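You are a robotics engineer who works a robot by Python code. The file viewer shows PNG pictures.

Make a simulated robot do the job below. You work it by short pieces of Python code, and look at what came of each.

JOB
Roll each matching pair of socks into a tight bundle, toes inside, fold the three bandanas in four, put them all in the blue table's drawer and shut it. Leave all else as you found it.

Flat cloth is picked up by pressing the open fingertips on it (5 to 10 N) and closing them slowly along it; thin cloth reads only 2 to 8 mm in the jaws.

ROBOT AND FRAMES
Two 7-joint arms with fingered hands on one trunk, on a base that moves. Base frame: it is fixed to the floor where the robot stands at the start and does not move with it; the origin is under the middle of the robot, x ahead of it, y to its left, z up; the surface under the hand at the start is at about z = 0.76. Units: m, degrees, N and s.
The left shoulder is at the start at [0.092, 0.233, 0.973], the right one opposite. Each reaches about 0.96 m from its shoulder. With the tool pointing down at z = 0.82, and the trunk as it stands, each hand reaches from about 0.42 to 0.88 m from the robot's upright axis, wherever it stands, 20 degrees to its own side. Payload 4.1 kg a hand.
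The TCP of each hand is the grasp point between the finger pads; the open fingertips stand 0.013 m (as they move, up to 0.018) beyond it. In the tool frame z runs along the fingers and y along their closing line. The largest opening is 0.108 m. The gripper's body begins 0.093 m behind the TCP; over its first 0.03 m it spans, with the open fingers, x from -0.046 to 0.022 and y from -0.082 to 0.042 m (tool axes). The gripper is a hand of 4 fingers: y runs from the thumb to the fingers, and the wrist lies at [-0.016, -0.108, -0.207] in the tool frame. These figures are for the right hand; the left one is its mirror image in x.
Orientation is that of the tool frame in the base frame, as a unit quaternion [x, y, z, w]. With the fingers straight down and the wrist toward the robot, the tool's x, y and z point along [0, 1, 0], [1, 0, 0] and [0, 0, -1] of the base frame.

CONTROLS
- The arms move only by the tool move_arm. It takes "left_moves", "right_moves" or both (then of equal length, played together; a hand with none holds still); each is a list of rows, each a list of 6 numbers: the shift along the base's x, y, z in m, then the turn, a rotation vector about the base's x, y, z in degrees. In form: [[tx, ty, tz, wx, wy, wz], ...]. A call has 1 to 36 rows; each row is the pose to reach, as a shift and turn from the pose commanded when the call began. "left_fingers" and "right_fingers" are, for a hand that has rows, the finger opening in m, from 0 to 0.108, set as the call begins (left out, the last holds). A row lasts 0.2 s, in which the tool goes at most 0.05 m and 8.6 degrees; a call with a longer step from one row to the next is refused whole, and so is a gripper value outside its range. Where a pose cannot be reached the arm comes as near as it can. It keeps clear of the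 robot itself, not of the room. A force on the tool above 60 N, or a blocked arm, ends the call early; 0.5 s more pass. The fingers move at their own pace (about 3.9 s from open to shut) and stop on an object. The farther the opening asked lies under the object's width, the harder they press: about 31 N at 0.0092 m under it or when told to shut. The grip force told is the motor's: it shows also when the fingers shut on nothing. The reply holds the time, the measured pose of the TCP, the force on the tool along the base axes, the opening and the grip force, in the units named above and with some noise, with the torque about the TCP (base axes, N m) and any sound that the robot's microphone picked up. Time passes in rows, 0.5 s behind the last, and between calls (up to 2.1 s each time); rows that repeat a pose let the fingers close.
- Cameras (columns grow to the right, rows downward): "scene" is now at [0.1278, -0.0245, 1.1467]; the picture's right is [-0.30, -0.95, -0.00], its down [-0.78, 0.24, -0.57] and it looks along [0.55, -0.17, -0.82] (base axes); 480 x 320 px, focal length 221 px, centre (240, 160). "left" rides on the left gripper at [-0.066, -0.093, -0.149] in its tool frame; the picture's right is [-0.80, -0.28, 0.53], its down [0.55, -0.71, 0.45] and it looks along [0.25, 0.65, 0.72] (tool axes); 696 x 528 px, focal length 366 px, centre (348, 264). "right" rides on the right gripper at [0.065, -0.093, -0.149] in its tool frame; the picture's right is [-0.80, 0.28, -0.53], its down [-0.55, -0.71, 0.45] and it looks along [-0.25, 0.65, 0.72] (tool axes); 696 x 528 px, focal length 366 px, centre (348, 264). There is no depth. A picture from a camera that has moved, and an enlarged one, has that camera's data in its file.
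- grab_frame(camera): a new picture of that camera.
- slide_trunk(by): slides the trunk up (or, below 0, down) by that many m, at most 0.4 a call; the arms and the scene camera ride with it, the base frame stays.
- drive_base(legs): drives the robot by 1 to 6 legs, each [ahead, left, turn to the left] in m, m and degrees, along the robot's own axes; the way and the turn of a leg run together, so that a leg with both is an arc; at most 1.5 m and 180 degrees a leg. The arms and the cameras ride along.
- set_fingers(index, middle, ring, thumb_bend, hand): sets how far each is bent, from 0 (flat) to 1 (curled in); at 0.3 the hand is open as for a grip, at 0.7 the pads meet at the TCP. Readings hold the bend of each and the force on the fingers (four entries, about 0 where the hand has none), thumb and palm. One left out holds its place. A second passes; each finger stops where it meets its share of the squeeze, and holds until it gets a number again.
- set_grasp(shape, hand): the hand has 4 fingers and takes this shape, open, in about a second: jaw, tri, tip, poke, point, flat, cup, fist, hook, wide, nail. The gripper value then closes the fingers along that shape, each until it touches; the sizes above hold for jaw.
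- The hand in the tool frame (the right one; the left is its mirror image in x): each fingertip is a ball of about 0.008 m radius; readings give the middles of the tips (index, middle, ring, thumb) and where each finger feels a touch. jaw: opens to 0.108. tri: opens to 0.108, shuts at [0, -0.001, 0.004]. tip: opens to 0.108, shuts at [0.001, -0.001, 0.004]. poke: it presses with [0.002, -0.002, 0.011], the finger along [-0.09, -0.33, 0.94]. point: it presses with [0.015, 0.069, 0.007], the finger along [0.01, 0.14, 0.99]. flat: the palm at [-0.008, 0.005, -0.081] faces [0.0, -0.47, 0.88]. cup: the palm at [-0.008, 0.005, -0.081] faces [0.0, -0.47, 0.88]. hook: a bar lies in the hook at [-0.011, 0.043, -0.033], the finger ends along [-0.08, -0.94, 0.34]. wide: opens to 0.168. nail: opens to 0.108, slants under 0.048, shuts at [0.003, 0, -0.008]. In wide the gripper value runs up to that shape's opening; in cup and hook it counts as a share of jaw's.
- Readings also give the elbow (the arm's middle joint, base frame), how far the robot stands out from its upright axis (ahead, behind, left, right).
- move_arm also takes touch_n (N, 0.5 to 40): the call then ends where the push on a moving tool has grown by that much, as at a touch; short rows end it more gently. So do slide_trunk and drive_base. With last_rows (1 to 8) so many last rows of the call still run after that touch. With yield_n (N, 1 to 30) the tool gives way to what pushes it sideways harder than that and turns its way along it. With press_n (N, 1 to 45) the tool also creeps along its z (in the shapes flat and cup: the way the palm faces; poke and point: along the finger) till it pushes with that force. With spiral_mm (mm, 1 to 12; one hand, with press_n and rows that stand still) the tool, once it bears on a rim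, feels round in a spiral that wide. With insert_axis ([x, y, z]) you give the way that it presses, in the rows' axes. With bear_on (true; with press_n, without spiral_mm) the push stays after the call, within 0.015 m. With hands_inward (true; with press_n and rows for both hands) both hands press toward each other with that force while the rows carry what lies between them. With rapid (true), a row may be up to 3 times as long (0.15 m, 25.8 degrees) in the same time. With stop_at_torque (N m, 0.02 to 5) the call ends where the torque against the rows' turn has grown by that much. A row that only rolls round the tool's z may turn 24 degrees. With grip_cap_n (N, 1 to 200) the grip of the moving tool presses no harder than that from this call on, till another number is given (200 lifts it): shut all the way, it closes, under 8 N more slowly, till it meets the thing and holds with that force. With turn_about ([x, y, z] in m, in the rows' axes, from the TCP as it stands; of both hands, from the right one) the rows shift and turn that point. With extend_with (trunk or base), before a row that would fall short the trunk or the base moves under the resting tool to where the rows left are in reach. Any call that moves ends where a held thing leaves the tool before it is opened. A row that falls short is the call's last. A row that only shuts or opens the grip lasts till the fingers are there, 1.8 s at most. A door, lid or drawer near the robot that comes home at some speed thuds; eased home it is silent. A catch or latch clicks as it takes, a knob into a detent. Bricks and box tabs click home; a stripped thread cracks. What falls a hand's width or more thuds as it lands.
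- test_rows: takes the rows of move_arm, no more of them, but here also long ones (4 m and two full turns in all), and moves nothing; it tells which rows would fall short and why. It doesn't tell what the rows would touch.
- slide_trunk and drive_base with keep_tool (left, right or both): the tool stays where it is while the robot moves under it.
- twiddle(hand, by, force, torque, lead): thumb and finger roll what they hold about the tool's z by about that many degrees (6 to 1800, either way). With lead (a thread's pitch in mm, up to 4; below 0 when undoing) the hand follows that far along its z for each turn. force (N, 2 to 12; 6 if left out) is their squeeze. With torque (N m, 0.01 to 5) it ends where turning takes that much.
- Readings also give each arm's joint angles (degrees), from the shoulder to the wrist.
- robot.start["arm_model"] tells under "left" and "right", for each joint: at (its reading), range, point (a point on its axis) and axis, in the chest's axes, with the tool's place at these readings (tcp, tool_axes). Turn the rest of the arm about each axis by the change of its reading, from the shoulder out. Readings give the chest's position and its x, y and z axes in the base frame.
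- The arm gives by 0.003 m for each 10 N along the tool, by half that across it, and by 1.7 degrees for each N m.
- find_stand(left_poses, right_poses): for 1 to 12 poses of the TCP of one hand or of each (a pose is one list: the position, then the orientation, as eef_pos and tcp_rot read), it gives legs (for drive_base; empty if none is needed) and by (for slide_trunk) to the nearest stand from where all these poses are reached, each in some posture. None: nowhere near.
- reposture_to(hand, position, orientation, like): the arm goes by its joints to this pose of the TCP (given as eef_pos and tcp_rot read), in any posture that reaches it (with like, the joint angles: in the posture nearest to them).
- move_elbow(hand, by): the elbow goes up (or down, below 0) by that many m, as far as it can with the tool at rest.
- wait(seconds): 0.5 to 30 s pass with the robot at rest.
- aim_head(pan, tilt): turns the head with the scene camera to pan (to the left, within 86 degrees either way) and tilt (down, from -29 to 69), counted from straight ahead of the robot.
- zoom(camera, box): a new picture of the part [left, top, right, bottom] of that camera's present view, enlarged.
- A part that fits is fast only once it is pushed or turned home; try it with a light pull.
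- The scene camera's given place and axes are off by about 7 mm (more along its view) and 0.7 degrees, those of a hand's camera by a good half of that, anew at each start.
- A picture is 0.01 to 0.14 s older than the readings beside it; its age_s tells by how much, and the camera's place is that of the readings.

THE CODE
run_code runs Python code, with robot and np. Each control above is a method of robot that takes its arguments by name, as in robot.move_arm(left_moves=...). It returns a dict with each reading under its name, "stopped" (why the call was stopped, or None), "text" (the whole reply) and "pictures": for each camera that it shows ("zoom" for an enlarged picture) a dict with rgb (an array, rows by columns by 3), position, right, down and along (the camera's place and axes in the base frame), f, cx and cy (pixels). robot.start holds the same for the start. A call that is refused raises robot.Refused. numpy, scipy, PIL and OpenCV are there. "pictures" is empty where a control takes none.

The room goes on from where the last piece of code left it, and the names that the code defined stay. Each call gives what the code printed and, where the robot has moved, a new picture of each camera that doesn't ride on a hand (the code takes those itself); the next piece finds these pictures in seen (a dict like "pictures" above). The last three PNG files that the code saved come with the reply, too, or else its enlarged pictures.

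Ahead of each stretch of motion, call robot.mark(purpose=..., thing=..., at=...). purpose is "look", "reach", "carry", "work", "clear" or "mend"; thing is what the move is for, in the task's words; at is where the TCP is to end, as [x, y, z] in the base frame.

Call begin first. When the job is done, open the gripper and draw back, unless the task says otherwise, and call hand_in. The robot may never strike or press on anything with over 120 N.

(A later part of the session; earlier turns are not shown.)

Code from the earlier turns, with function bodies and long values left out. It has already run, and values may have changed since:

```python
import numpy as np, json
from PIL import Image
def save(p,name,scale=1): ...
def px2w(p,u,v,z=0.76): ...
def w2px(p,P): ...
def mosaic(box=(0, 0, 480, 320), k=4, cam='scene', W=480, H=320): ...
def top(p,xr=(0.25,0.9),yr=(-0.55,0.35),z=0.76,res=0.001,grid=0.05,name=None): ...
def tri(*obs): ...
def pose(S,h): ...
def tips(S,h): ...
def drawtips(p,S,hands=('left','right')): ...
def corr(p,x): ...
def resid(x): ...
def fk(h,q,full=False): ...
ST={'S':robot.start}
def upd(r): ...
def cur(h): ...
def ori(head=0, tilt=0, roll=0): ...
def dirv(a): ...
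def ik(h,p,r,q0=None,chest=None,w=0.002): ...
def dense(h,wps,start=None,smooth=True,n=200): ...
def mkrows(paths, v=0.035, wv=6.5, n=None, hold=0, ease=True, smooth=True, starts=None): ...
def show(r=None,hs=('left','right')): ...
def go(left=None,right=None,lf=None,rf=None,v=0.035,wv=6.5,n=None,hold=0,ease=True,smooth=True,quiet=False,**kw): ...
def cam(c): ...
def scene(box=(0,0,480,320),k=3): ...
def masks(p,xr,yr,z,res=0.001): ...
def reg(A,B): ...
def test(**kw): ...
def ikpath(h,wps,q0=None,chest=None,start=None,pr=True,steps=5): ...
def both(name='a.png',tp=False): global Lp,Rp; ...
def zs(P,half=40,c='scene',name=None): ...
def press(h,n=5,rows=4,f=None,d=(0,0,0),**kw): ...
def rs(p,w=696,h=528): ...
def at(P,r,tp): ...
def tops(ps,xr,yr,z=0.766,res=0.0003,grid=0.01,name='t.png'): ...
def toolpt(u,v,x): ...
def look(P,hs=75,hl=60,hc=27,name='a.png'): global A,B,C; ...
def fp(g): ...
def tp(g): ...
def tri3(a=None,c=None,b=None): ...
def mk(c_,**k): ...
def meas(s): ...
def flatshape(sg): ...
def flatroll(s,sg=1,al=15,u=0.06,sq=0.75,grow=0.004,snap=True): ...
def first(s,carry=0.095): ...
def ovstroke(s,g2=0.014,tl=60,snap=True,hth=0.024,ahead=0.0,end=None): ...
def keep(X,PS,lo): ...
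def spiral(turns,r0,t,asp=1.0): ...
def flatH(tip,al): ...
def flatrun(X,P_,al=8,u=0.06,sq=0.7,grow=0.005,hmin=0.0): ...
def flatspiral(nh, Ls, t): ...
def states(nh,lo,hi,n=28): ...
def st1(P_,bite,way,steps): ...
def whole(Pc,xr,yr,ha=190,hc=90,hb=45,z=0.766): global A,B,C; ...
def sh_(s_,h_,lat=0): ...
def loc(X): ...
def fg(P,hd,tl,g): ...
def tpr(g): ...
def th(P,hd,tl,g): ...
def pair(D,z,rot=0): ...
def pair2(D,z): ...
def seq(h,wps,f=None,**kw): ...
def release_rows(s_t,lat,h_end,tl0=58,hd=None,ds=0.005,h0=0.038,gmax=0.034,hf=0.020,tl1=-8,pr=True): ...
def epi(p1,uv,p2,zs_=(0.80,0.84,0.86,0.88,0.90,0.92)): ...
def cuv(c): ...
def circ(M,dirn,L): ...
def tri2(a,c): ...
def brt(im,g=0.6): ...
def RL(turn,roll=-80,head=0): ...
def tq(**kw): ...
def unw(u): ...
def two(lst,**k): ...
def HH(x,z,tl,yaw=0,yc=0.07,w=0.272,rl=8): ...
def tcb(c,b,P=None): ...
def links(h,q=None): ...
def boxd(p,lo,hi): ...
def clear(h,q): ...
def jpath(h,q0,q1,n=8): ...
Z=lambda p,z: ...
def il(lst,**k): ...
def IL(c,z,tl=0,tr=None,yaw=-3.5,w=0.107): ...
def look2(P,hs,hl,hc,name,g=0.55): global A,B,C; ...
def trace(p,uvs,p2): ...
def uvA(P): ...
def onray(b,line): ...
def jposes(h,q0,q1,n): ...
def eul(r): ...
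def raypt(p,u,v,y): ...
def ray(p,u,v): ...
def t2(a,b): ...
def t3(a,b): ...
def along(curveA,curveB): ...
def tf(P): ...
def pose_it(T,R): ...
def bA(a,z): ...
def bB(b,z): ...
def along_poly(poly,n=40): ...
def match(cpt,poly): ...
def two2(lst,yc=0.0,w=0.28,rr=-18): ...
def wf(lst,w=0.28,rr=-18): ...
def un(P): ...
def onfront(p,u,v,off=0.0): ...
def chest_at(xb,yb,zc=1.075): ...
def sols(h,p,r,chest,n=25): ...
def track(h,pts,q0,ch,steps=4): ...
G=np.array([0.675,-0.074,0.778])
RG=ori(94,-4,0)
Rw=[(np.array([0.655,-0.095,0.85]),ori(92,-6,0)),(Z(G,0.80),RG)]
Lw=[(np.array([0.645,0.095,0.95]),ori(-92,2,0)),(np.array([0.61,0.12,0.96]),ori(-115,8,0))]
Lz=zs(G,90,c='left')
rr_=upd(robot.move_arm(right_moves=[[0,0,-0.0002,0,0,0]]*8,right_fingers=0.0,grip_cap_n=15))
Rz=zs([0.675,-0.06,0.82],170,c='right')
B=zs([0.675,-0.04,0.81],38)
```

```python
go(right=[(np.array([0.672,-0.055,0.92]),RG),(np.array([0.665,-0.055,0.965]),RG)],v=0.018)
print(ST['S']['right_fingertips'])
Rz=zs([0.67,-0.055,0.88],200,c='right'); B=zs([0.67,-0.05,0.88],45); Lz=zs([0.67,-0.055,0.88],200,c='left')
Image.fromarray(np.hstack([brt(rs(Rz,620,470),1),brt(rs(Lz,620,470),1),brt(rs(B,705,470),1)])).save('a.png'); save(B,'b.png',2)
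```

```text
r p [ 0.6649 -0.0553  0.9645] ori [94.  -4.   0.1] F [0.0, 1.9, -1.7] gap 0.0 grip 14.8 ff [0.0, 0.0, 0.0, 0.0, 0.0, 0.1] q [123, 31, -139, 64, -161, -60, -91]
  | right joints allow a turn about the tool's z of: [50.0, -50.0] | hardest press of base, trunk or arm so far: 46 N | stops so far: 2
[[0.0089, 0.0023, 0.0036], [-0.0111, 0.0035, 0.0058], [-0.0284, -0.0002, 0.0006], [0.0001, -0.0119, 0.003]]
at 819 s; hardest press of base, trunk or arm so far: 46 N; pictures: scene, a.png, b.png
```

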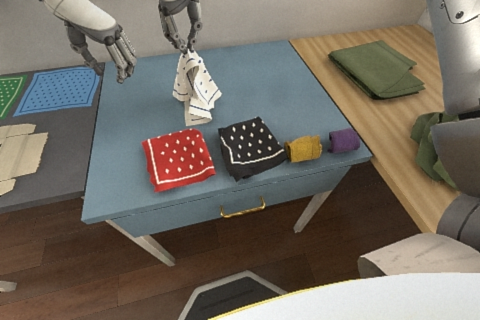

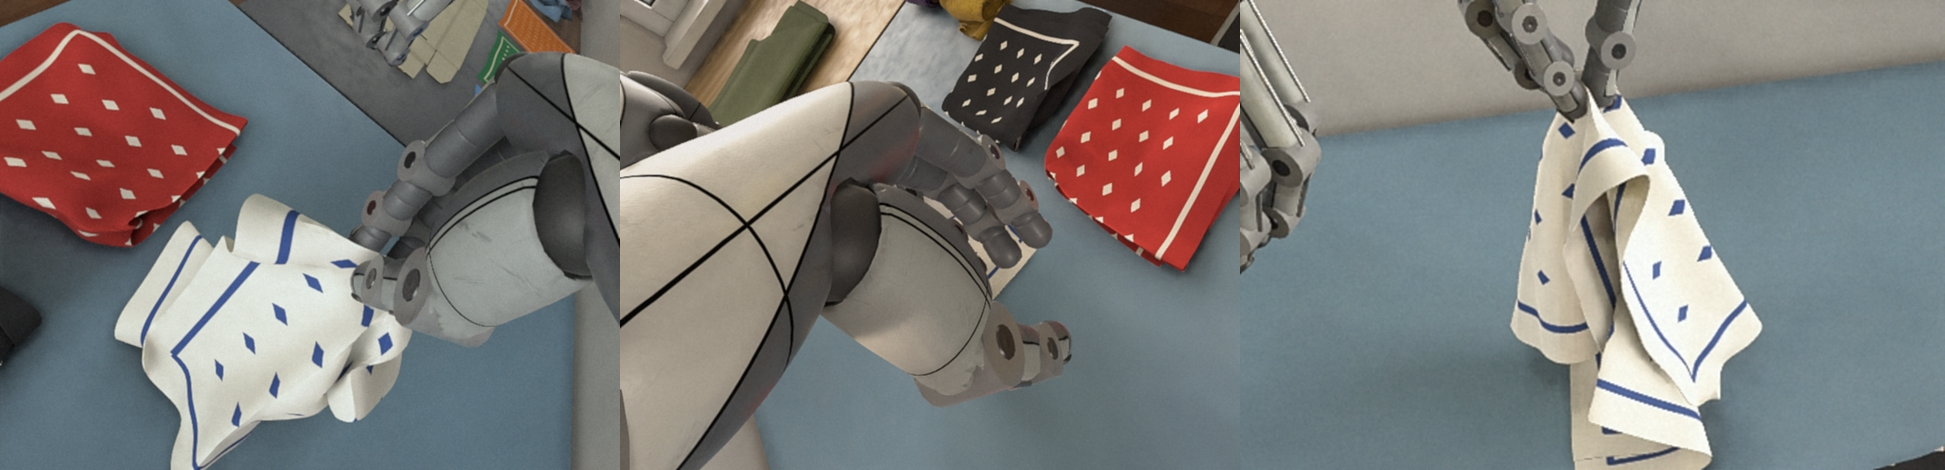

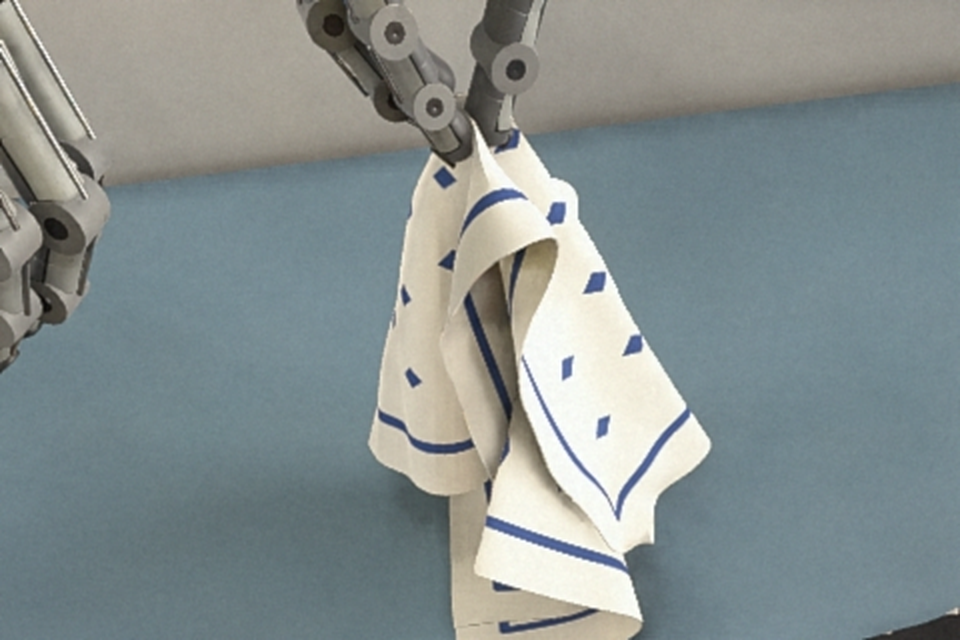

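```python
for hd in (94,75,60):
    w=[(np.array([0.675,-0.055,1.03]),ori((94+hd)/2,-4,0)),(np.array([0.68,-0.055,1.09]),ori(hd,-4,0))]
    print(hd,tq(right=w).split('right fingertips')[0]); ikpath('right',w)
B=zs([0.63,-0.03,0.78],28,name='b.png')
```

```text
94 every row is in reach

r [ 0.675 -0.055  1.03 ] [94. -4.  0.] [ 125   31 -138   56 -162  -69  -86] err 0.000 0.0 elb [ 0.38 -0.23  1.32]
r [ 0.68  -0.055  1.09 ] [94. -4.  0.] [ 127   30 -138   48 -162  -76  -82] err 0.000 0.0 elb [ 0.37 -0.23  1.33]
75 every row is in reach

r [ 0.675 -0.055  1.03 ] [85. -4. -0.] [ 129   32 -142   62 -159  -60  -81] err 0.000 0.0 elb [ 0.37 -0.24  1.34]
r [ 0.68  -0.055  1.09 ] [75. -4.  0.] [ 135   32 -145   62 -158  -58  -71] err 0.000 0.0 elb [ 0.34 -0.23  1.37]
60 every row is in reach

r [ 0.675 -0.055  1.03 ] [77. -4.  0.] [ 132   32 -145   67 -156  -53  -77] err 0.000 0.0 elb [ 0.35 -0.23  1.36]
r [ 0.68  -0.055  1.09 ] [60. -4.  0.] [ 139   34 -145   72 -162  -44  -57] err 0.001 0.5 elb [ 0.32 -0.23  1.39]
at 820 s; hardest press of base, trunk or arm so far: 46 N; pictures: scene, b.png
```

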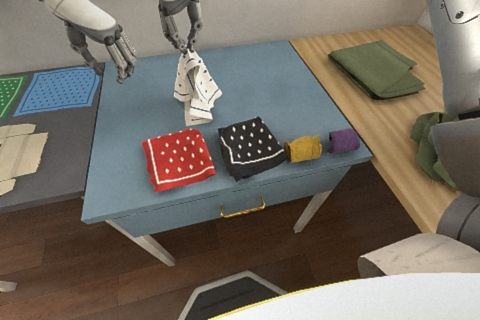

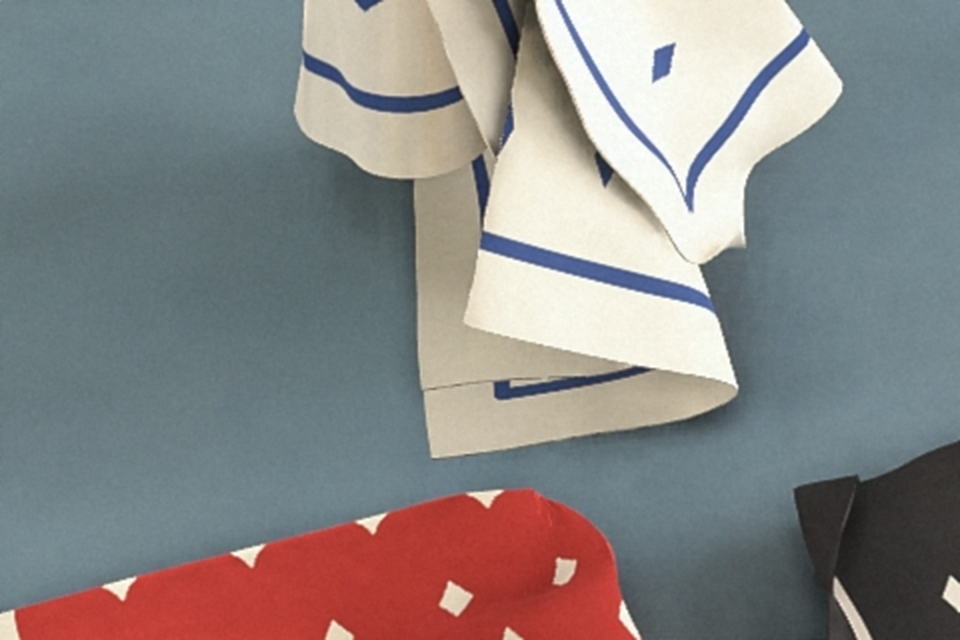

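```python
w=[(np.array([0.675,-0.055,1.03]),ori(90,-4,0)),(np.array([0.68,-0.055,1.095]),ori(86,-4,0))]
robot.mark(purpose='mend',thing='white bandana (lift it to refold)',at=[0.68,-0.055,1.095])
go(right=w,v=0.02)
B=zs([0.67,-0.05,0.92],62,name='b.png'); both('a.png')
```

```text
r p [ 0.6806 -0.0546  1.0955] ori [86.1 -3.9 -0.1] F [-0.9, 1.2, -1.4] gap 0.0 grip 15.2 ff [0.0, 0.1, 0.0, 0.0, 0.1, 0.1] q [132, 31, -142, 55, -160, -69, -77]
  | right joints allow a turn about the tool's z of: [30.0, -30.0] | hardest press of base, trunk or arm so far: 46 N | stops so far: 2
at 823 s; hardest press of base, trunk or arm so far: 46 N; pictures: scene, b.png, a.png
```

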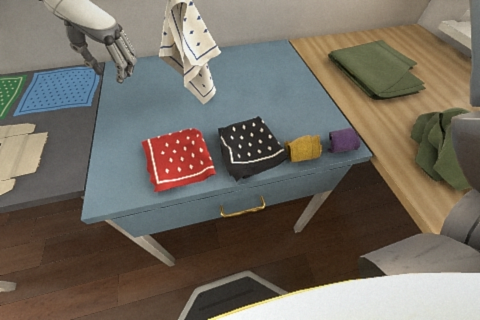

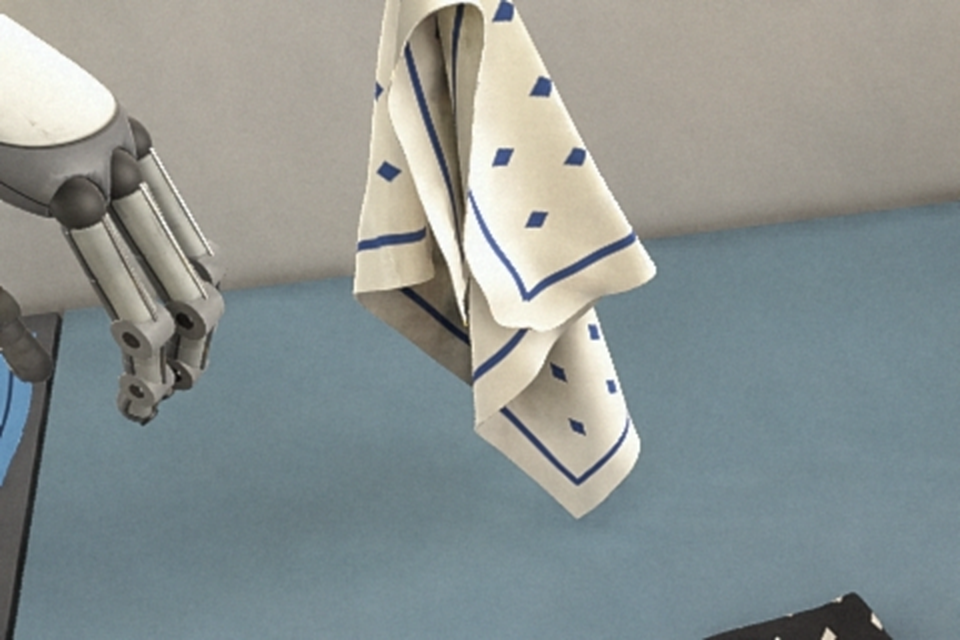

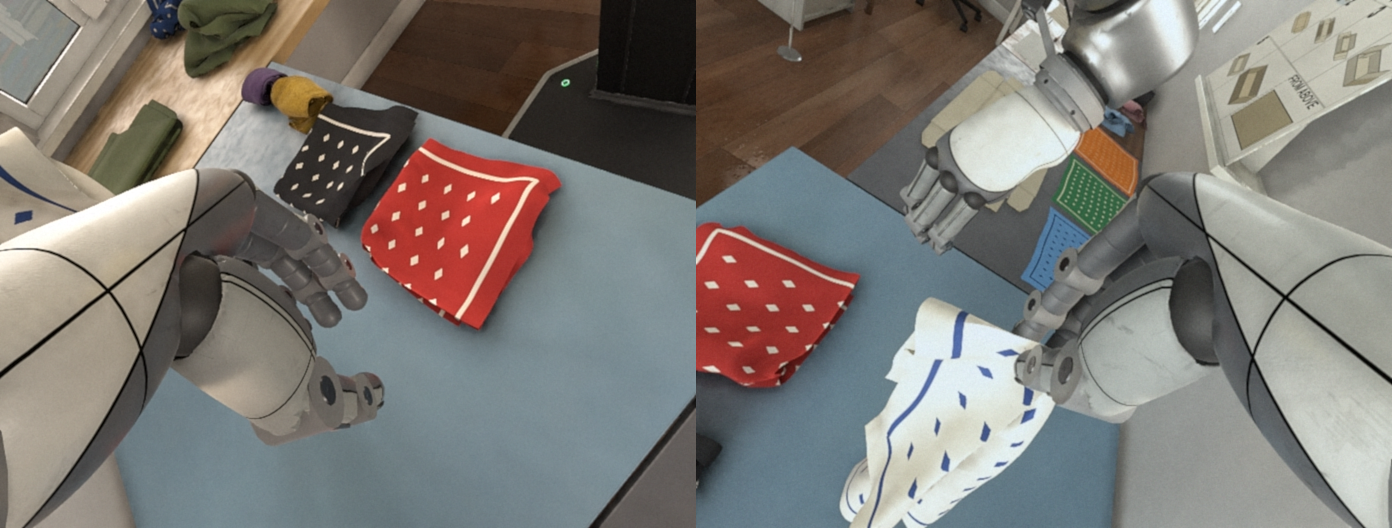

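```python
Rz=zs([0.64,-0.08,0.90],120,c='right'); save(Rz,'a.png',1)
for rl in (-50,-70):
  for hd in (0,-25):
    w=[(np.array([0.61,0.13,0.95]),ori(-70,3,rl*0.3)),(np.array([0.62,0.10,0.92]),ori(hd,0,rl))]
    print(rl,hd,tq(left=w).split('left fingertips')[0]); ikpath('left',w)
```

```text
-50 0 every row is in reach

l [0.61 0.13 0.95] [-70.   3. -15.] [ 71  52 -46  94 107 -79  -9] err 0.000 0.0 elb [0.38 0.45 1.07]
l [0.62 0.1  0.92] [  0.   0. -50.] [ 41  52 -35 121  53 -53  84] err 0.000 0.0 elb [0.29 0.5  0.92]
-50 -25 every row is in reach

l [0.61 0.13 0.95] [-70.   3. -15.] [ 71  52 -46  94 107 -79  -9] err 0.000 0.0 elb [0.38 0.45 1.07]
l [0.62 0.1  0.92] [-25.   0. -50.] [ 54  57 -44 106 100 -47  39] err 0.000 0.0 elb [0.32 0.51 1.  ]
-70 0 every row is in reach

l [0.61 0.13 0.95] [-70.   3. -21.] [ 72  50 -46  89 112 -82  -9] err 0.000 0.0 elb [0.39 0.44 1.07]
l [0.62 0.1  0.92] [  0.   0. -70.] [ 31  49 -30 119  59 -36  82] err 0.000 0.0 elb [0.25 0.5  0.87]
-70 -25 every row is in reach

l [0.61 0.13 0.95] [-70.   3. -21.] [ 72  50 -46  89 112 -82  -9] err 0.000 0.0 elb [0.39 0.44 1.07]
l [0.62 0.1  0.92] [-25.   0. -70.] [ 49  55 -40  97 124 -43  25] err 0.000 0.0 elb [0.31 0.5  0.97]
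at 825 s; hardest press of base, trunk or arm so far: 46 N; pictures: scene, a.png
```

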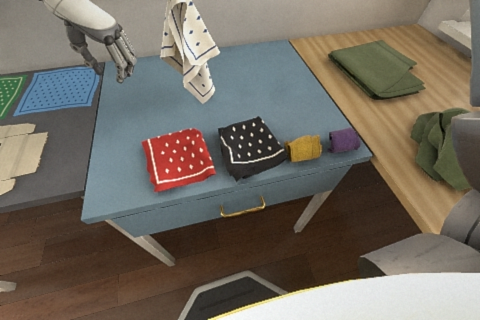

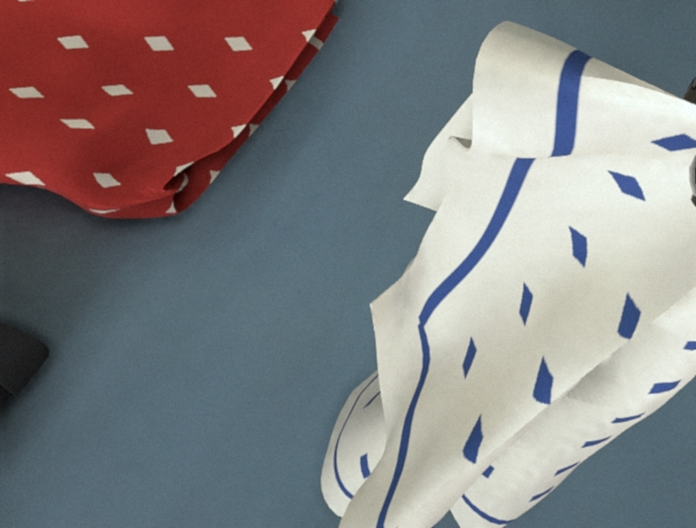

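```python
B=zs([0.64,-0.06,0.95],36,name='b.png')
Rz=zs([0.635,-0.06,0.93],75,c='right'); save(Rz,'a.png',1)
```

```text
at 825 s; hardest press of base, trunk or arm so far: 46 N; pictures: b.png, a.png
```

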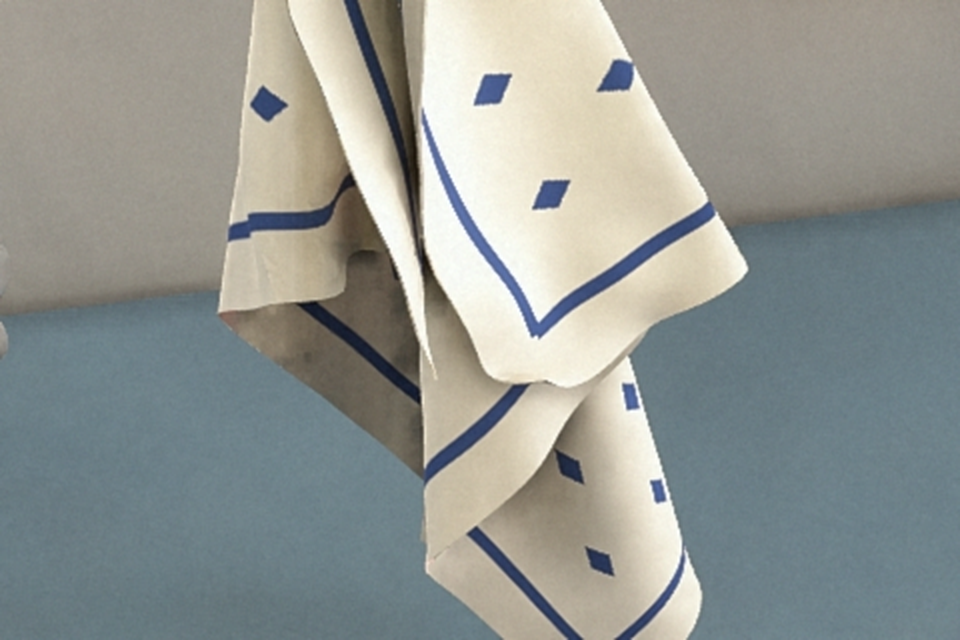

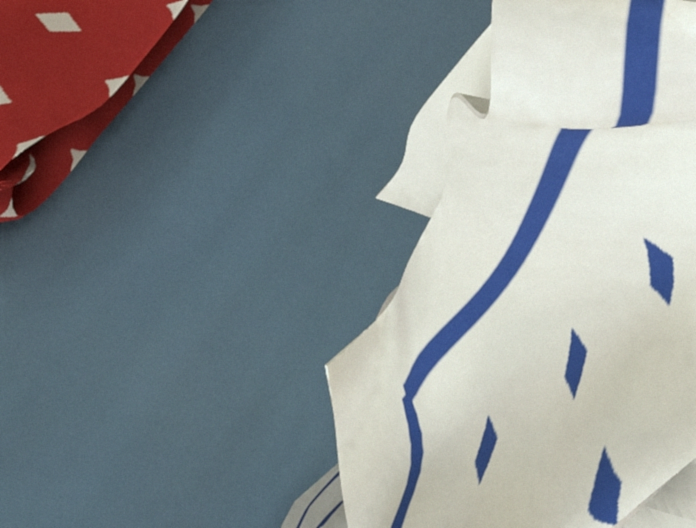

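```python
for nm,b,a in [('c1',(437,380),(377,198)),('c4',(512,383),(326,365)),('bc4',(538,335),(407,396)),('d4',(551,194),(575,362)),('e1',(400,275),(405,155)),('e1b',(340,130),(490,28)),('e1c',(400,275),(450,80))]:
    print(nm,tri((B,b[0]/2,b[1]/2),(Rz,*a)))
```

```text
c1 (array([ 0.6336, -0.046 ,  0.9375]), [0.0015, 0.0015])
c4 (array([ 0.6428, -0.0722,  0.9255]), [0.0064, 0.0064])
bc4 (array([ 0.6588, -0.0785,  0.9313]), [0.0014, 0.0014])
d4 (array([ 0.6768, -0.0807,  0.9671]), [0.009, 0.009])
e1 (array([ 0.6323, -0.0443,  0.9683]), [0.004, 0.004])
e1b (array([ 0.6306, -0.0348,  1.0092]), [0.0014, 0.0014])
e1c (array([ 0.6305, -0.037 ,  0.9736]), [0.0041, 0.0041])
at 825 s; hardest press of base, trunk or arm so far: 46 N; pictures: none, as the robot has not moved
```

```python
w=[(np.array([0.605,0.105,0.92]),ori(-75,3,-4)),(np.array([0.60,0.08,0.875]),ori(-35,0,-12))]
print(tq(left=w).split('left fingertips')[0]); ikpath('left',w)
robot.mark(purpose='mend',thing='white bandana (its lowest corner)',at=[0.60,0.08,0.875])
go(left=w,v=0.025,wv=7)
Lz=zs([0.68,-0.06,0.87],130,c='left'); B=zs([0.68,-0.07,0.84],36)
Image.fromarray(np.hstack([brt(rs(Lz,930,705),1),brt(rs(B,1057,705),1)])).save('a.png')
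```

```text
every row is in reach

l [0.605 0.105 0.92 ] [-75.   3.  -4.] [ 68  50 -47 103  95 -75 -10] err 0.000 0.0 elb [0.38 0.45 1.04]
l [0.6   0.08  0.875] [-35.   0. -12.] [ 58  49 -49 116  65 -68  42] err 0.000 0.0 elb [0.36 0.46 0.98]
l p [0.5992 0.08   0.8749] ori [-34.8   0.4 -12.1] F [0.2, 1.8, 2.1] gap 0.0347 grip 0.0 ff [0.1, 0.1, 0.0, 0.0, 0.1, 0.0] q [60, 51, -51, 117, 66, -66, 43]
  | left joints allow a turn about the tool's z of: [170.0, -150.0] | hardest press of base, trunk or arm so far: 46 N | stops so far: 2
at 829 s; hardest press of base, trunk or arm so far: 46 N; pictures: scene, a.png
```

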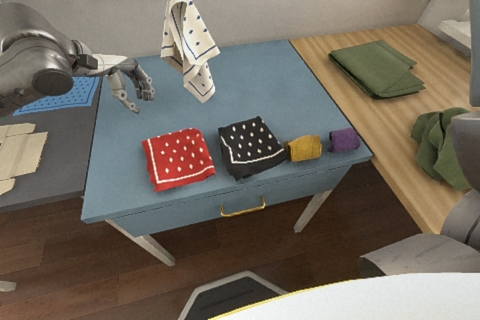

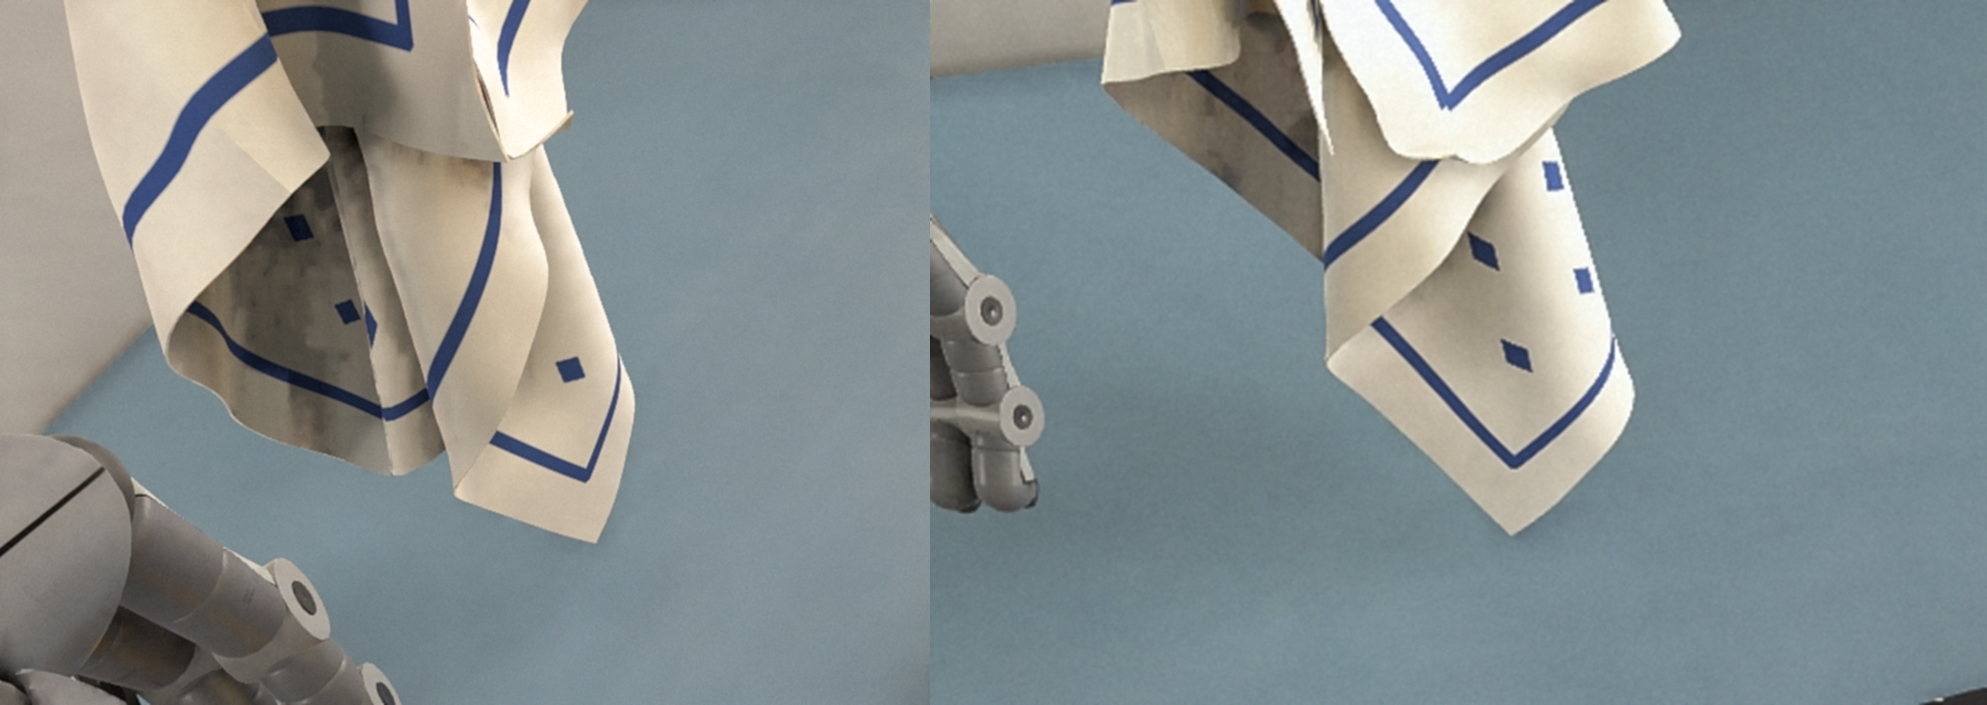

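```python
def tLB(l,b): return tri((Lz,l[0]*696/930,l[1]*528/705),(B,(b[0]-930)*480/1057,b[1]*320/705))
for nm,l,b in [('tip3',(597,542),(1513,533)),('bc3',(587,478),(1515,465)),('pleat',(456,496),(1327,360)),('d',(570,370),(1517,355)),('leftpleat',(170,360),(1103,85)),('c1',(508,160),(1333,153)),('bc4',(507,95),(1447,107))]:
    print(nm,tLB(l,b))
o=np.array(Lz['position']); d=ray(Lz,395*696/930,473*528/705); g=np.array(ST['S']['right_eef_pos'])
for t in np.arange(0.26,0.38,0.02): P=o+d*t; print(P,np.linalg.norm(P-g))
```

```text
tip3 (array([ 0.6681, -0.0767,  0.7773]), [0.0, 0.0])
bc3 (array([ 0.6684, -0.0808,  0.804 ]), [0.0001, 0.0001])
pleat (array([ 0.671 , -0.0298,  0.8496]), [0.0021, 0.0021])
d (array([ 0.6686, -0.0865,  0.8438]), [0.0002, 0.0002])
leftpleat (array([0.695 , 0.0109, 0.9274]), [0.0032, 0.0032])
c1 (array([ 0.6339, -0.0434,  0.9379]), [0.0009, 0.0009])
bc4 (array([ 0.6577, -0.0763,  0.9313]), [0.0008, 0.0008])
[ 0.6705 -0.0141  0.8714] 0.22776546810277581
[ 0.6831 -0.0232  0.8589] 0.23853518230316315
[ 0.6957 -0.0324  0.8464] 0.25044152597508645
[ 0.7084 -0.0415  0.8339] 0.2633303679203305
[ 0.721  -0.0507  0.8214] 0.27706462676672255
[ 0.7336 -0.0598  0.8088] 0.2915248396650103
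at 829 s; hardest press of base, trunk or arm so far: 46 N; pictures: none, as the robot has not moved
```

```python
for hd in (68,74):
    w=[(np.array([0.65,-0.025,1.10]),ori(hd,-8,0)),(np.array([0.665,-0.03,1.068]),ori(hd,-8,0)),(np.array([0.71,-0.045,1.02]),ori(hd,-8,0)),(np.array([0.755,-0.06,0.985]),ori(hd,-8,0))]
    print(hd,tq(right=w).split('right fingertips')[0]); ikpath('right',w)
ikpath('left',[(np.array([0.62,0.0,0.84]),ori(5,-1,0)),(np.array([0.655,-0.045,0.776]),ori(15,-1,0))])
```

```text
68 every row is in reach

r [ 0.65  -0.025  1.1  ] [68. -8.  0.] [ 142   34 -145   75 -154  -46  -68] err 0.000 0.0 elb [ 0.31 -0.23  1.4 ]
r [ 0.665 -0.03   1.068] [68. -8.  0.] [ 138   33 -144   74 -154  -44  -70] err 0.000 0.0 elb [ 0.32 -0.23  1.39]
r [ 0.71  -0.045  1.02 ] [68. -8.  0.] [ 129   31 -143   64 -156  -46  -72] err 0.000 0.0 elb [ 0.37 -0.24  1.34]
r [ 0.755 -0.06   0.985] [68. -8.  0.] [ 120   29 -141   51 -158  -51  -72] err 0.000 0.0 elb [ 0.4  -0.23  1.28]
74 every row is in reach

r [ 0.65  -0.025  1.1  ] [74. -8.  0.] [ 140   33 -145   71 -153  -52  -73] err 0.000 0.0 elb [ 0.32 -0.23  1.39]
r [ 0.665 -0.03   1.068] [74. -8.  0.] [ 136   33 -144   70 -153  -51  -75] err 0.000 0.0 elb [ 0.33 -0.23  1.38]
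r [ 0.71  -0.045  1.02 ] [74. -8.  0.] [ 127   30 -143   60 -154  -53  -77] err 0.000 0.0 elb [ 0.38 -0.23  1.33]
r [ 0.755 -0.06   0.985] [74. -8.  0.] [ 117   27 -141   45 -157  -59  -76] err 0.000 0.0 elb [ 0.41 -0.23  1.27]
l [0.62 0.   0.84] [ 5. -1.  0.] [ 66  29 -65 109  35 -98  87] err 0.000 0.0 elb [0.42 0.33 0.97]
l [ 0.655 -0.045  0.776] [15. -1.  0.] [ 67  18 -70  91  30 -96  94] err 0.000 0.0 elb [0.42 0.26 0.94]
at 829 s; hardest press of base, trunk or arm so far: 46 N; pictures: scene
```

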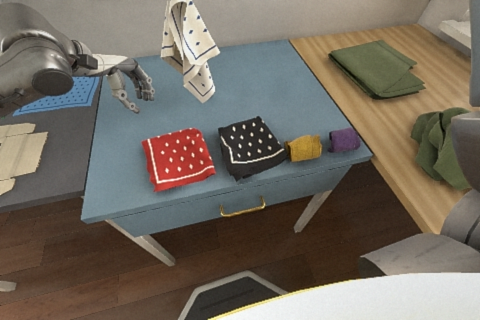

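```python
hd=68
w=[(np.array([0.655,-0.028,1.098]),ori(72,-7,0)),(np.array([0.668,-0.03,1.068]),ori(hd,-8,0)),(np.array([0.712,-0.045,1.02]),ori(hd,-8,0)),(np.array([0.755,-0.06,0.985]),ori(hd,-8,0))]
robot.mark(purpose='mend',thing='white bandana (lay out its corner)',at=[0.755,-0.06,0.985])
go(right=w,v=0.014,wv=4)
Lz=zs([0.68,-0.05,0.79],130,c='left'); B=zs([0.70,-0.05,0.81],40)
Image.fromarray(np.hstack([brt(rs(Lz,930,705),1),brt(rs(B,1057,705),1)])).save('a.png')
```

```text
r p [ 0.7549 -0.0599  0.9844] ori [68.1 -7.8 -0. ] F [-2.2, 2.1, -0.2] gap 0.0 grip 15.1 ff [0.1, 0.1, 0.1, 0.0, 0.1, 0.0] q [121, 28, -143, 52, -155, -51, -73]
  | right joints allow a turn about the tool's z of: [30.0, -30.0] | hardest press of base, trunk or arm so far: 46 N | stops so far: 2
at 833 s; hardest press of base, trunk or arm so far: 46 N; pictures: scene, a.png
```

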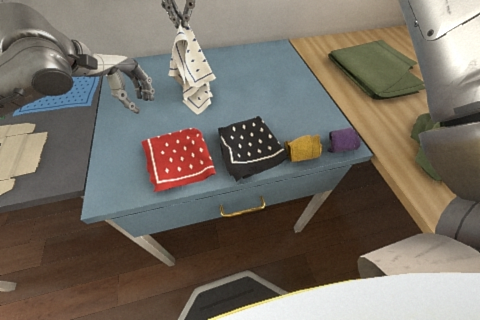

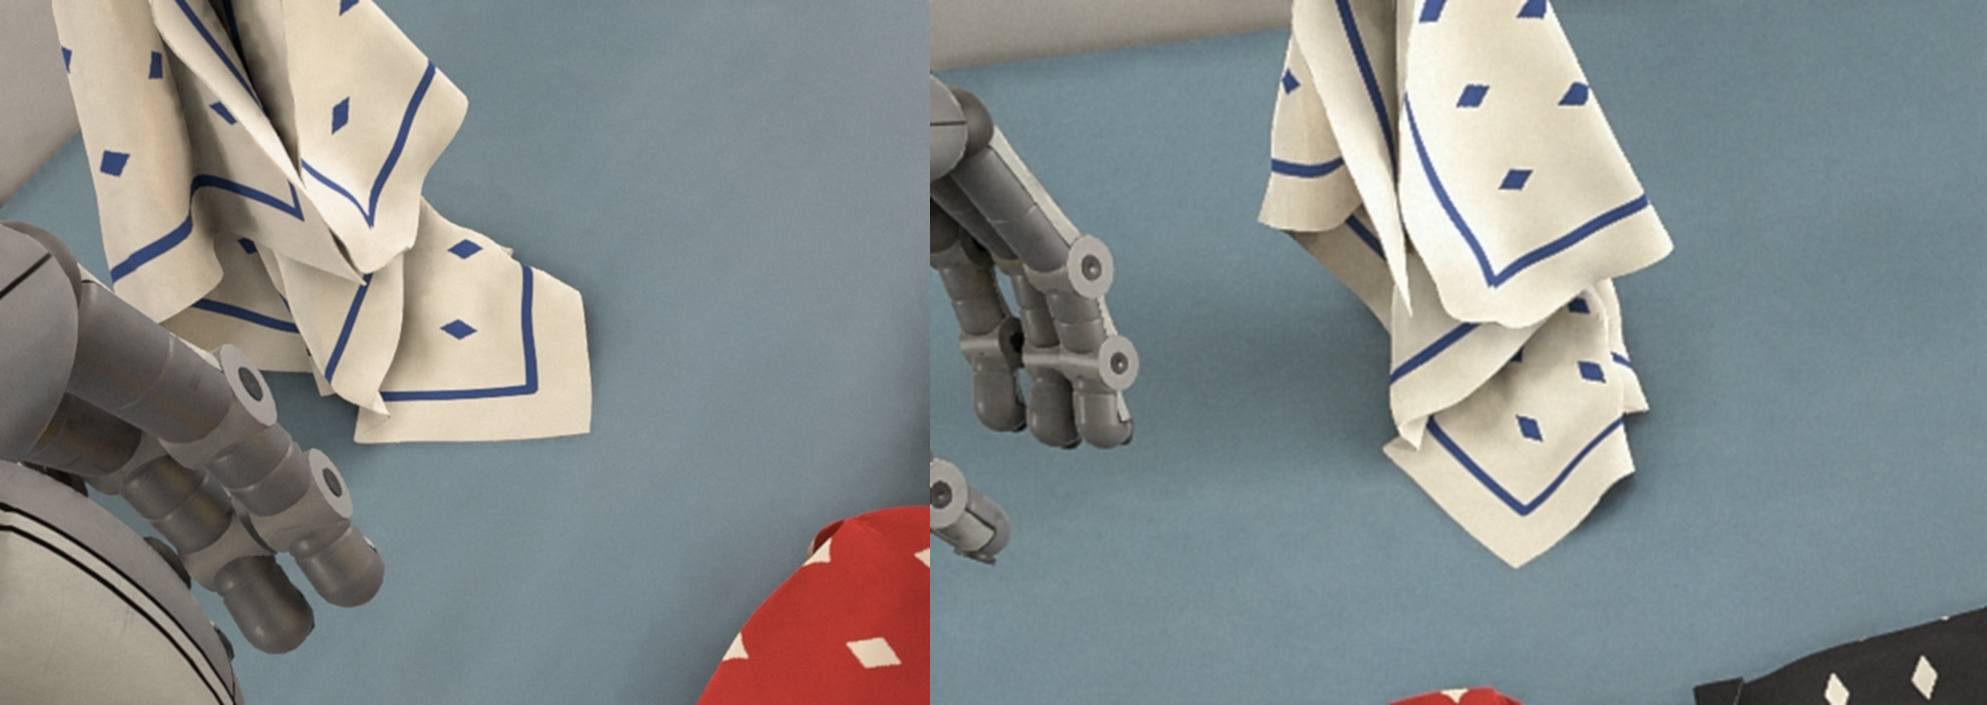

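```python
for nm,l,b in [('tip',(590,433),(1516,568)),('bc',(535,391),(1524,515)),('eL',(355,442),(1384,452)),('eR',(582,293),(1634,470)),('bR',(526,268),(1622,423)),('d',(458,329),(1530,428)),('c1',(366,284),(1410,312)),('pleat',(388,416),(1419,448))]:
    print(nm,tLB(l,b))
```

```text
tip (array([ 0.6395, -0.0524,  0.7609]), [0.0004, 0.0004])
bc (array([ 0.6651, -0.0604,  0.7621]), [0.0006, 0.0006])
eL (array([ 0.7157, -0.0164,  0.7613]), [0.0012, 0.0012])
eR (array([ 0.6698, -0.1032,  0.7677]), [0.0006, 0.0006])
bR (array([ 0.6927, -0.1043,  0.7719]), [0.0001, 0.0001])
d (array([ 0.7023, -0.0709,  0.7701]), [0.0005, 0.0005])
c1 (array([ 0.6951, -0.0361,  0.833 ]), [0.0005, 0.0005])
pleat (array([ 0.7074, -0.0291,  0.7663]), [0.0006, 0.0006])
at 833 s; hardest press of base, trunk or arm so far: 46 N; pictures: none, as the robot has not moved
```

```python
GL=np.array([0.6563,-0.0709,0.775]); RL=ori(24,-1,0)
w=[(np.array([0.612,0.01,0.85]),ori(-5,-1,-5)),(np.array([0.64,-0.065,0.815]),ori(20,-1,0)),(Z(GL,0.785),RL)]
print(tq(left=w+[(GL,RL)])[:500]); ikpath('left',w)
```

```text
every row is in reach
left fingertips at the last pose, as now bent (base frame): [[0.682, -0.069, 0.771], [0.675, -0.051, 0.771], [0.668, -0.035, 0.775], [0.633, -0.079, 0.771]]
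l [0.612 0.01  0.85 ] [-5. -1. -5.] [ 63  35 -61 114  37 -89  80] err 0.000 0.0 elb [0.4  0.37 0.97]
l [ 0.64  -0.065  0.815] [20. -1.  0.] [  70   15  -67   92   32 -104   99] err 0.000 0.0 elb [0.42 0.23 0.96]
l [ 0.6563 -0.0709  0.785 ] [24. -1.  0.] [  69   12  -69   84   31 -102  101] err 0.000 0.0 elb [0.42 0.21 0.95]
at 834 s; hardest press of base, trunk or arm so far: 46 N; pictures: scene
```

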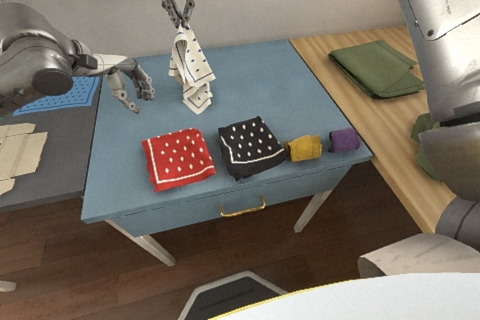

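```python
robot.mark(purpose='mend',thing='white bandana (its corner)',at=list(map(float,GL)))
go(left=w,lf=0.03,v=0.02,wv=6.5)
print(tips(ST['S'],'left'))
Lz=zs([0.66,-0.06,0.77],110,c='left'); B=zs([0.67,-0.06,0.78],30)
Image.fromarray(np.hstack([brt(rs(Lz,930,705),1),brt(rs(B,1057,705),1)])).save('a.png')
```

```text
l p [ 0.6563 -0.0708  0.7854] ori [24.1 -0.9  0.1] F [0.4, 1.4, 0.5] gap 0.0312 grip 0.2 ff [0.0, 0.0, 0.0, 0.0, 0.1, 0.0] q [69, 12, -69, 85, 31, -102, 102]
  | left joints allow a turn about the tool's z of: [140.0, -70.0] | hardest press of base, trunk or arm so far: 46 N | stops so far: 2
[[ 0.6809 -0.0692  0.7823]
 [ 0.6724 -0.0525  0.7807]
 [ 0.6673 -0.0351  0.7853]
 [ 0.6342 -0.0795  0.7829]]
at 838 s; hardest press of base, trunk or arm so far: 46 N; pictures: scene, a.png
```

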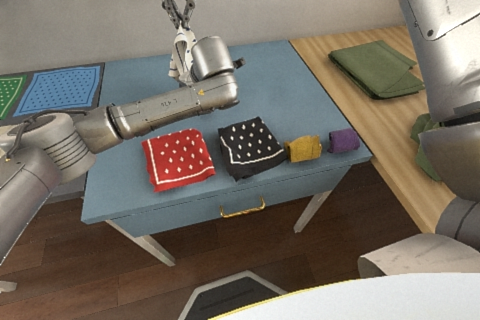

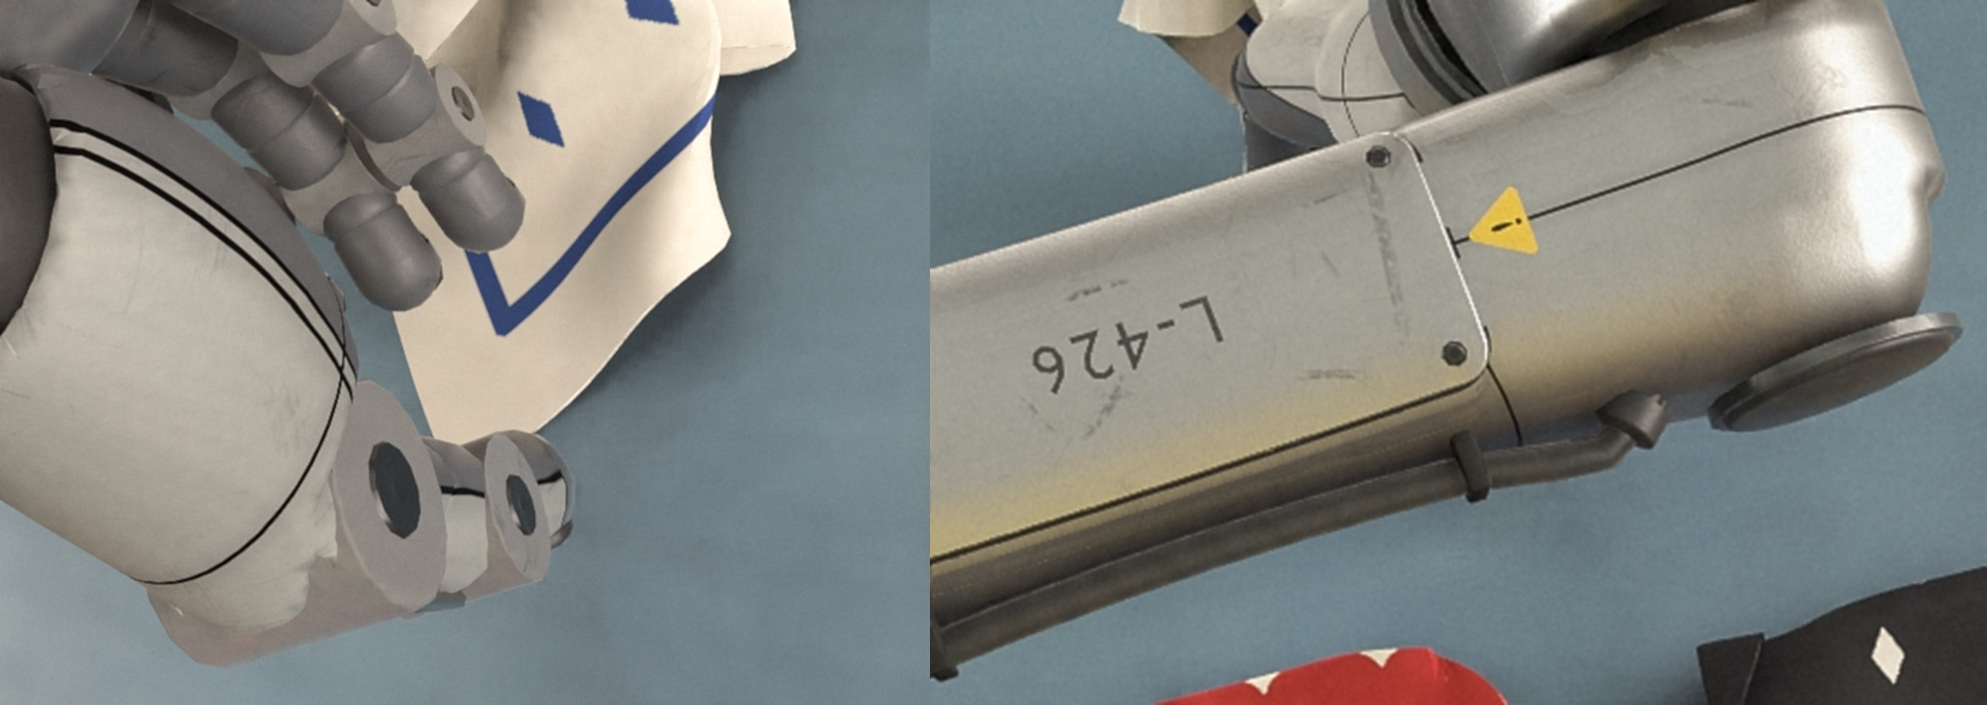

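```python
GL2=GL+dirv(-64)*0.002
go(left=[(Z(GL2,0.7735),ori(24,0,0))],v=0.006,quiet=True)
_=press('left',7,rows=3)
rr_=upd(robot.move_arm(left_moves=[[0,0,-0.0003,0,0,0]]*8,left_fingers=0.0,grip_cap_n=15)); show(rr_,('left',))
print(ST['S']['left_fingertips'])
Lz=zs([0.66,-0.065,0.77],80,c='left'); Rz=zs([0.67,-0.06,0.78],80,c='right')
Image.fromarray(np.hstack([brt(rs(Lz,930,705),1),brt(rs(Rz,930,705),1)])).save('a.png')
```

```text
l p [ 0.6579 -0.0727  0.7728] ori [24.2 -0.2  0.1] F [-0.5, 1.4, 5.9] gap 0.0319 grip 0.1 ff [0.0, 0.1, 0.0, 0.0, 1.8, 0.0] q [69, 12, -69, 83, 31, -100, 102]
  | left joints allow a turn about the tool's z of: [140.0, -60.0] | hardest press of base, trunk or arm so far: 46 N | stops so far: 2
l p [ 0.6568 -0.0734  0.7733] ori [24.1 -0.   0.2] F [-2.8, -0.7, 8.1] gap 0.0 grip 14.4 ff [0.1, 0.0, 0.2, 0.0, 0.1, 0.0] q [68, 12, -69, 84, 31, -100, 101]
  | left joints allow a turn about the tool's z of: [140.0, -60.0] | hardest press of base, trunk or arm so far: 46 N | stops so far: 2
[[-0.01, -0.0002, 0.0039], [0.0104, -0.0013, 0.0043], [0.0282, 0.0, 0.0011], [-0.0004, -0.0069, 0.0047]]
at 844 s; hardest press of base, trunk or arm so far: 46 N; pictures: scene, a.png
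```

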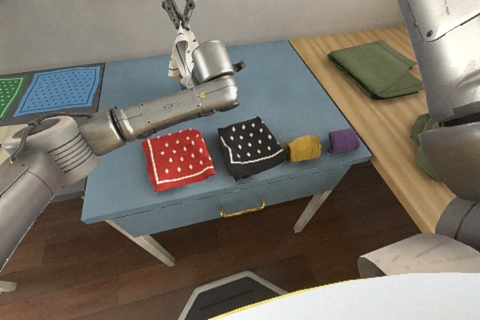

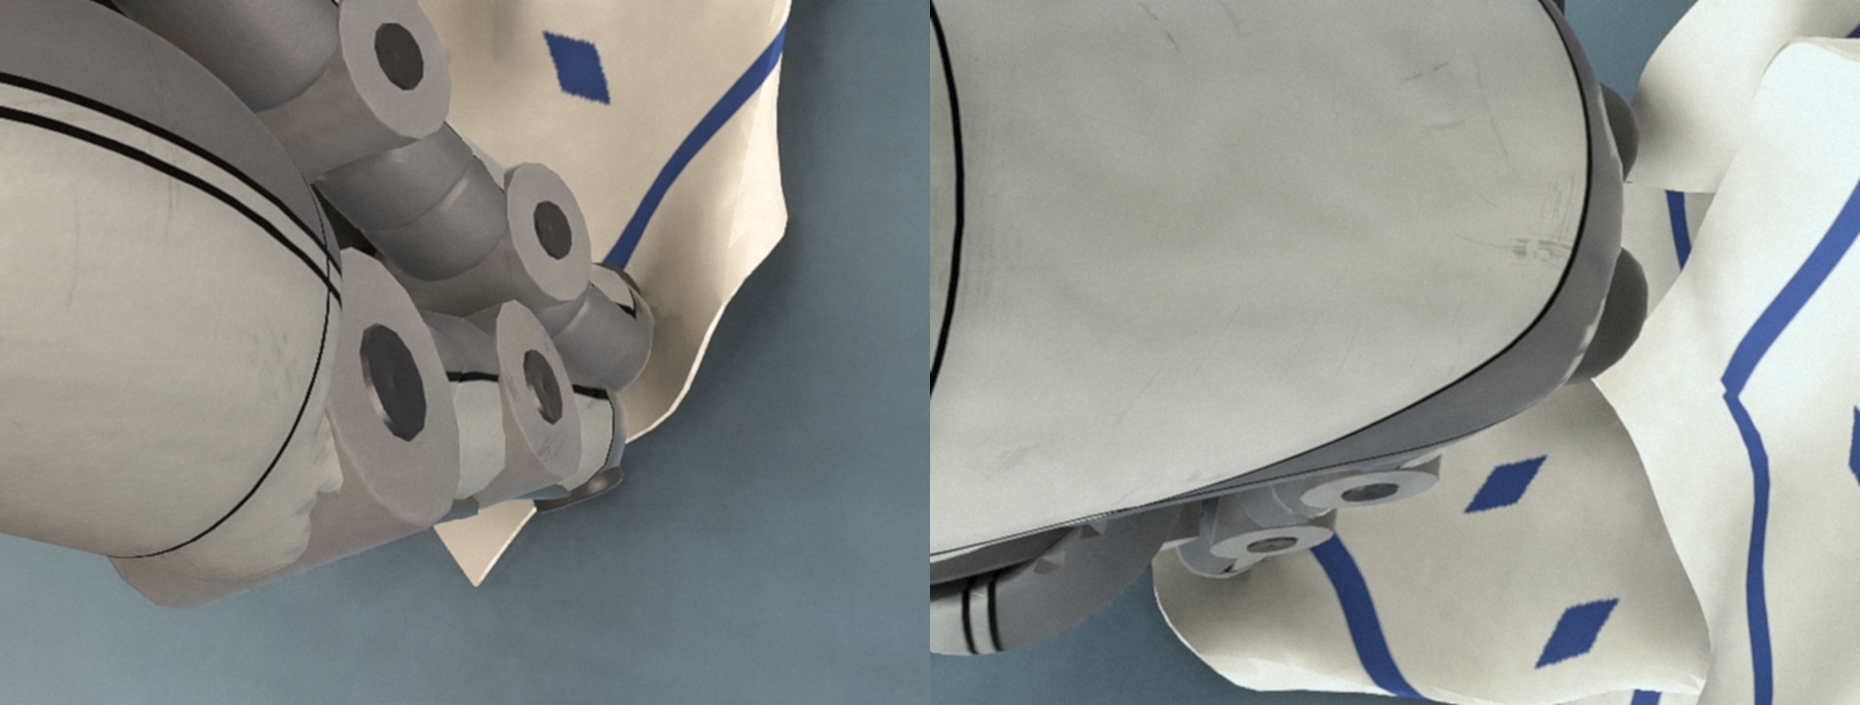

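```python
go(left=[(Z(GL2,0.789),ori(24,0,0))],v=0.008)
print(ST['S']['left_fingertips'])
Lz=zs([0.66,-0.065,0.77],90,c='left'); Rz=zs([0.67,-0.06,0.78],80,c='right')
Image.fromarray(np.hstack([brt(rs(Lz,930,705),1),brt(rs(Rz,930,705),1)])).save('a.png')
```

```text
l p [ 0.6582 -0.0717  0.7861] ori [24.1 -0.3 -0.2] F [-0.2, 1.2, 0.4] gap 0.0 grip 14.9 ff [0.1, 0.0, 0.1, 0.1, 0.0, 0.0] q [71, 14, -71, 86, 35, -100, 104]
  | left joints allow a turn about the tool's z of: [140.0, -70.0] | hardest press of base, trunk or arm so far: 46 N | stops so far: 2
[[-0.0099, 0.0037, 0.0041], [0.0103, 0.0023, 0.0046], [0.0285, 0.0019, 0.0003], [-0.0004, -0.0069, 0.0047]]
at 845 s; hardest press of base, trunk or arm so far: 46 N; pictures: scene, a.png
```

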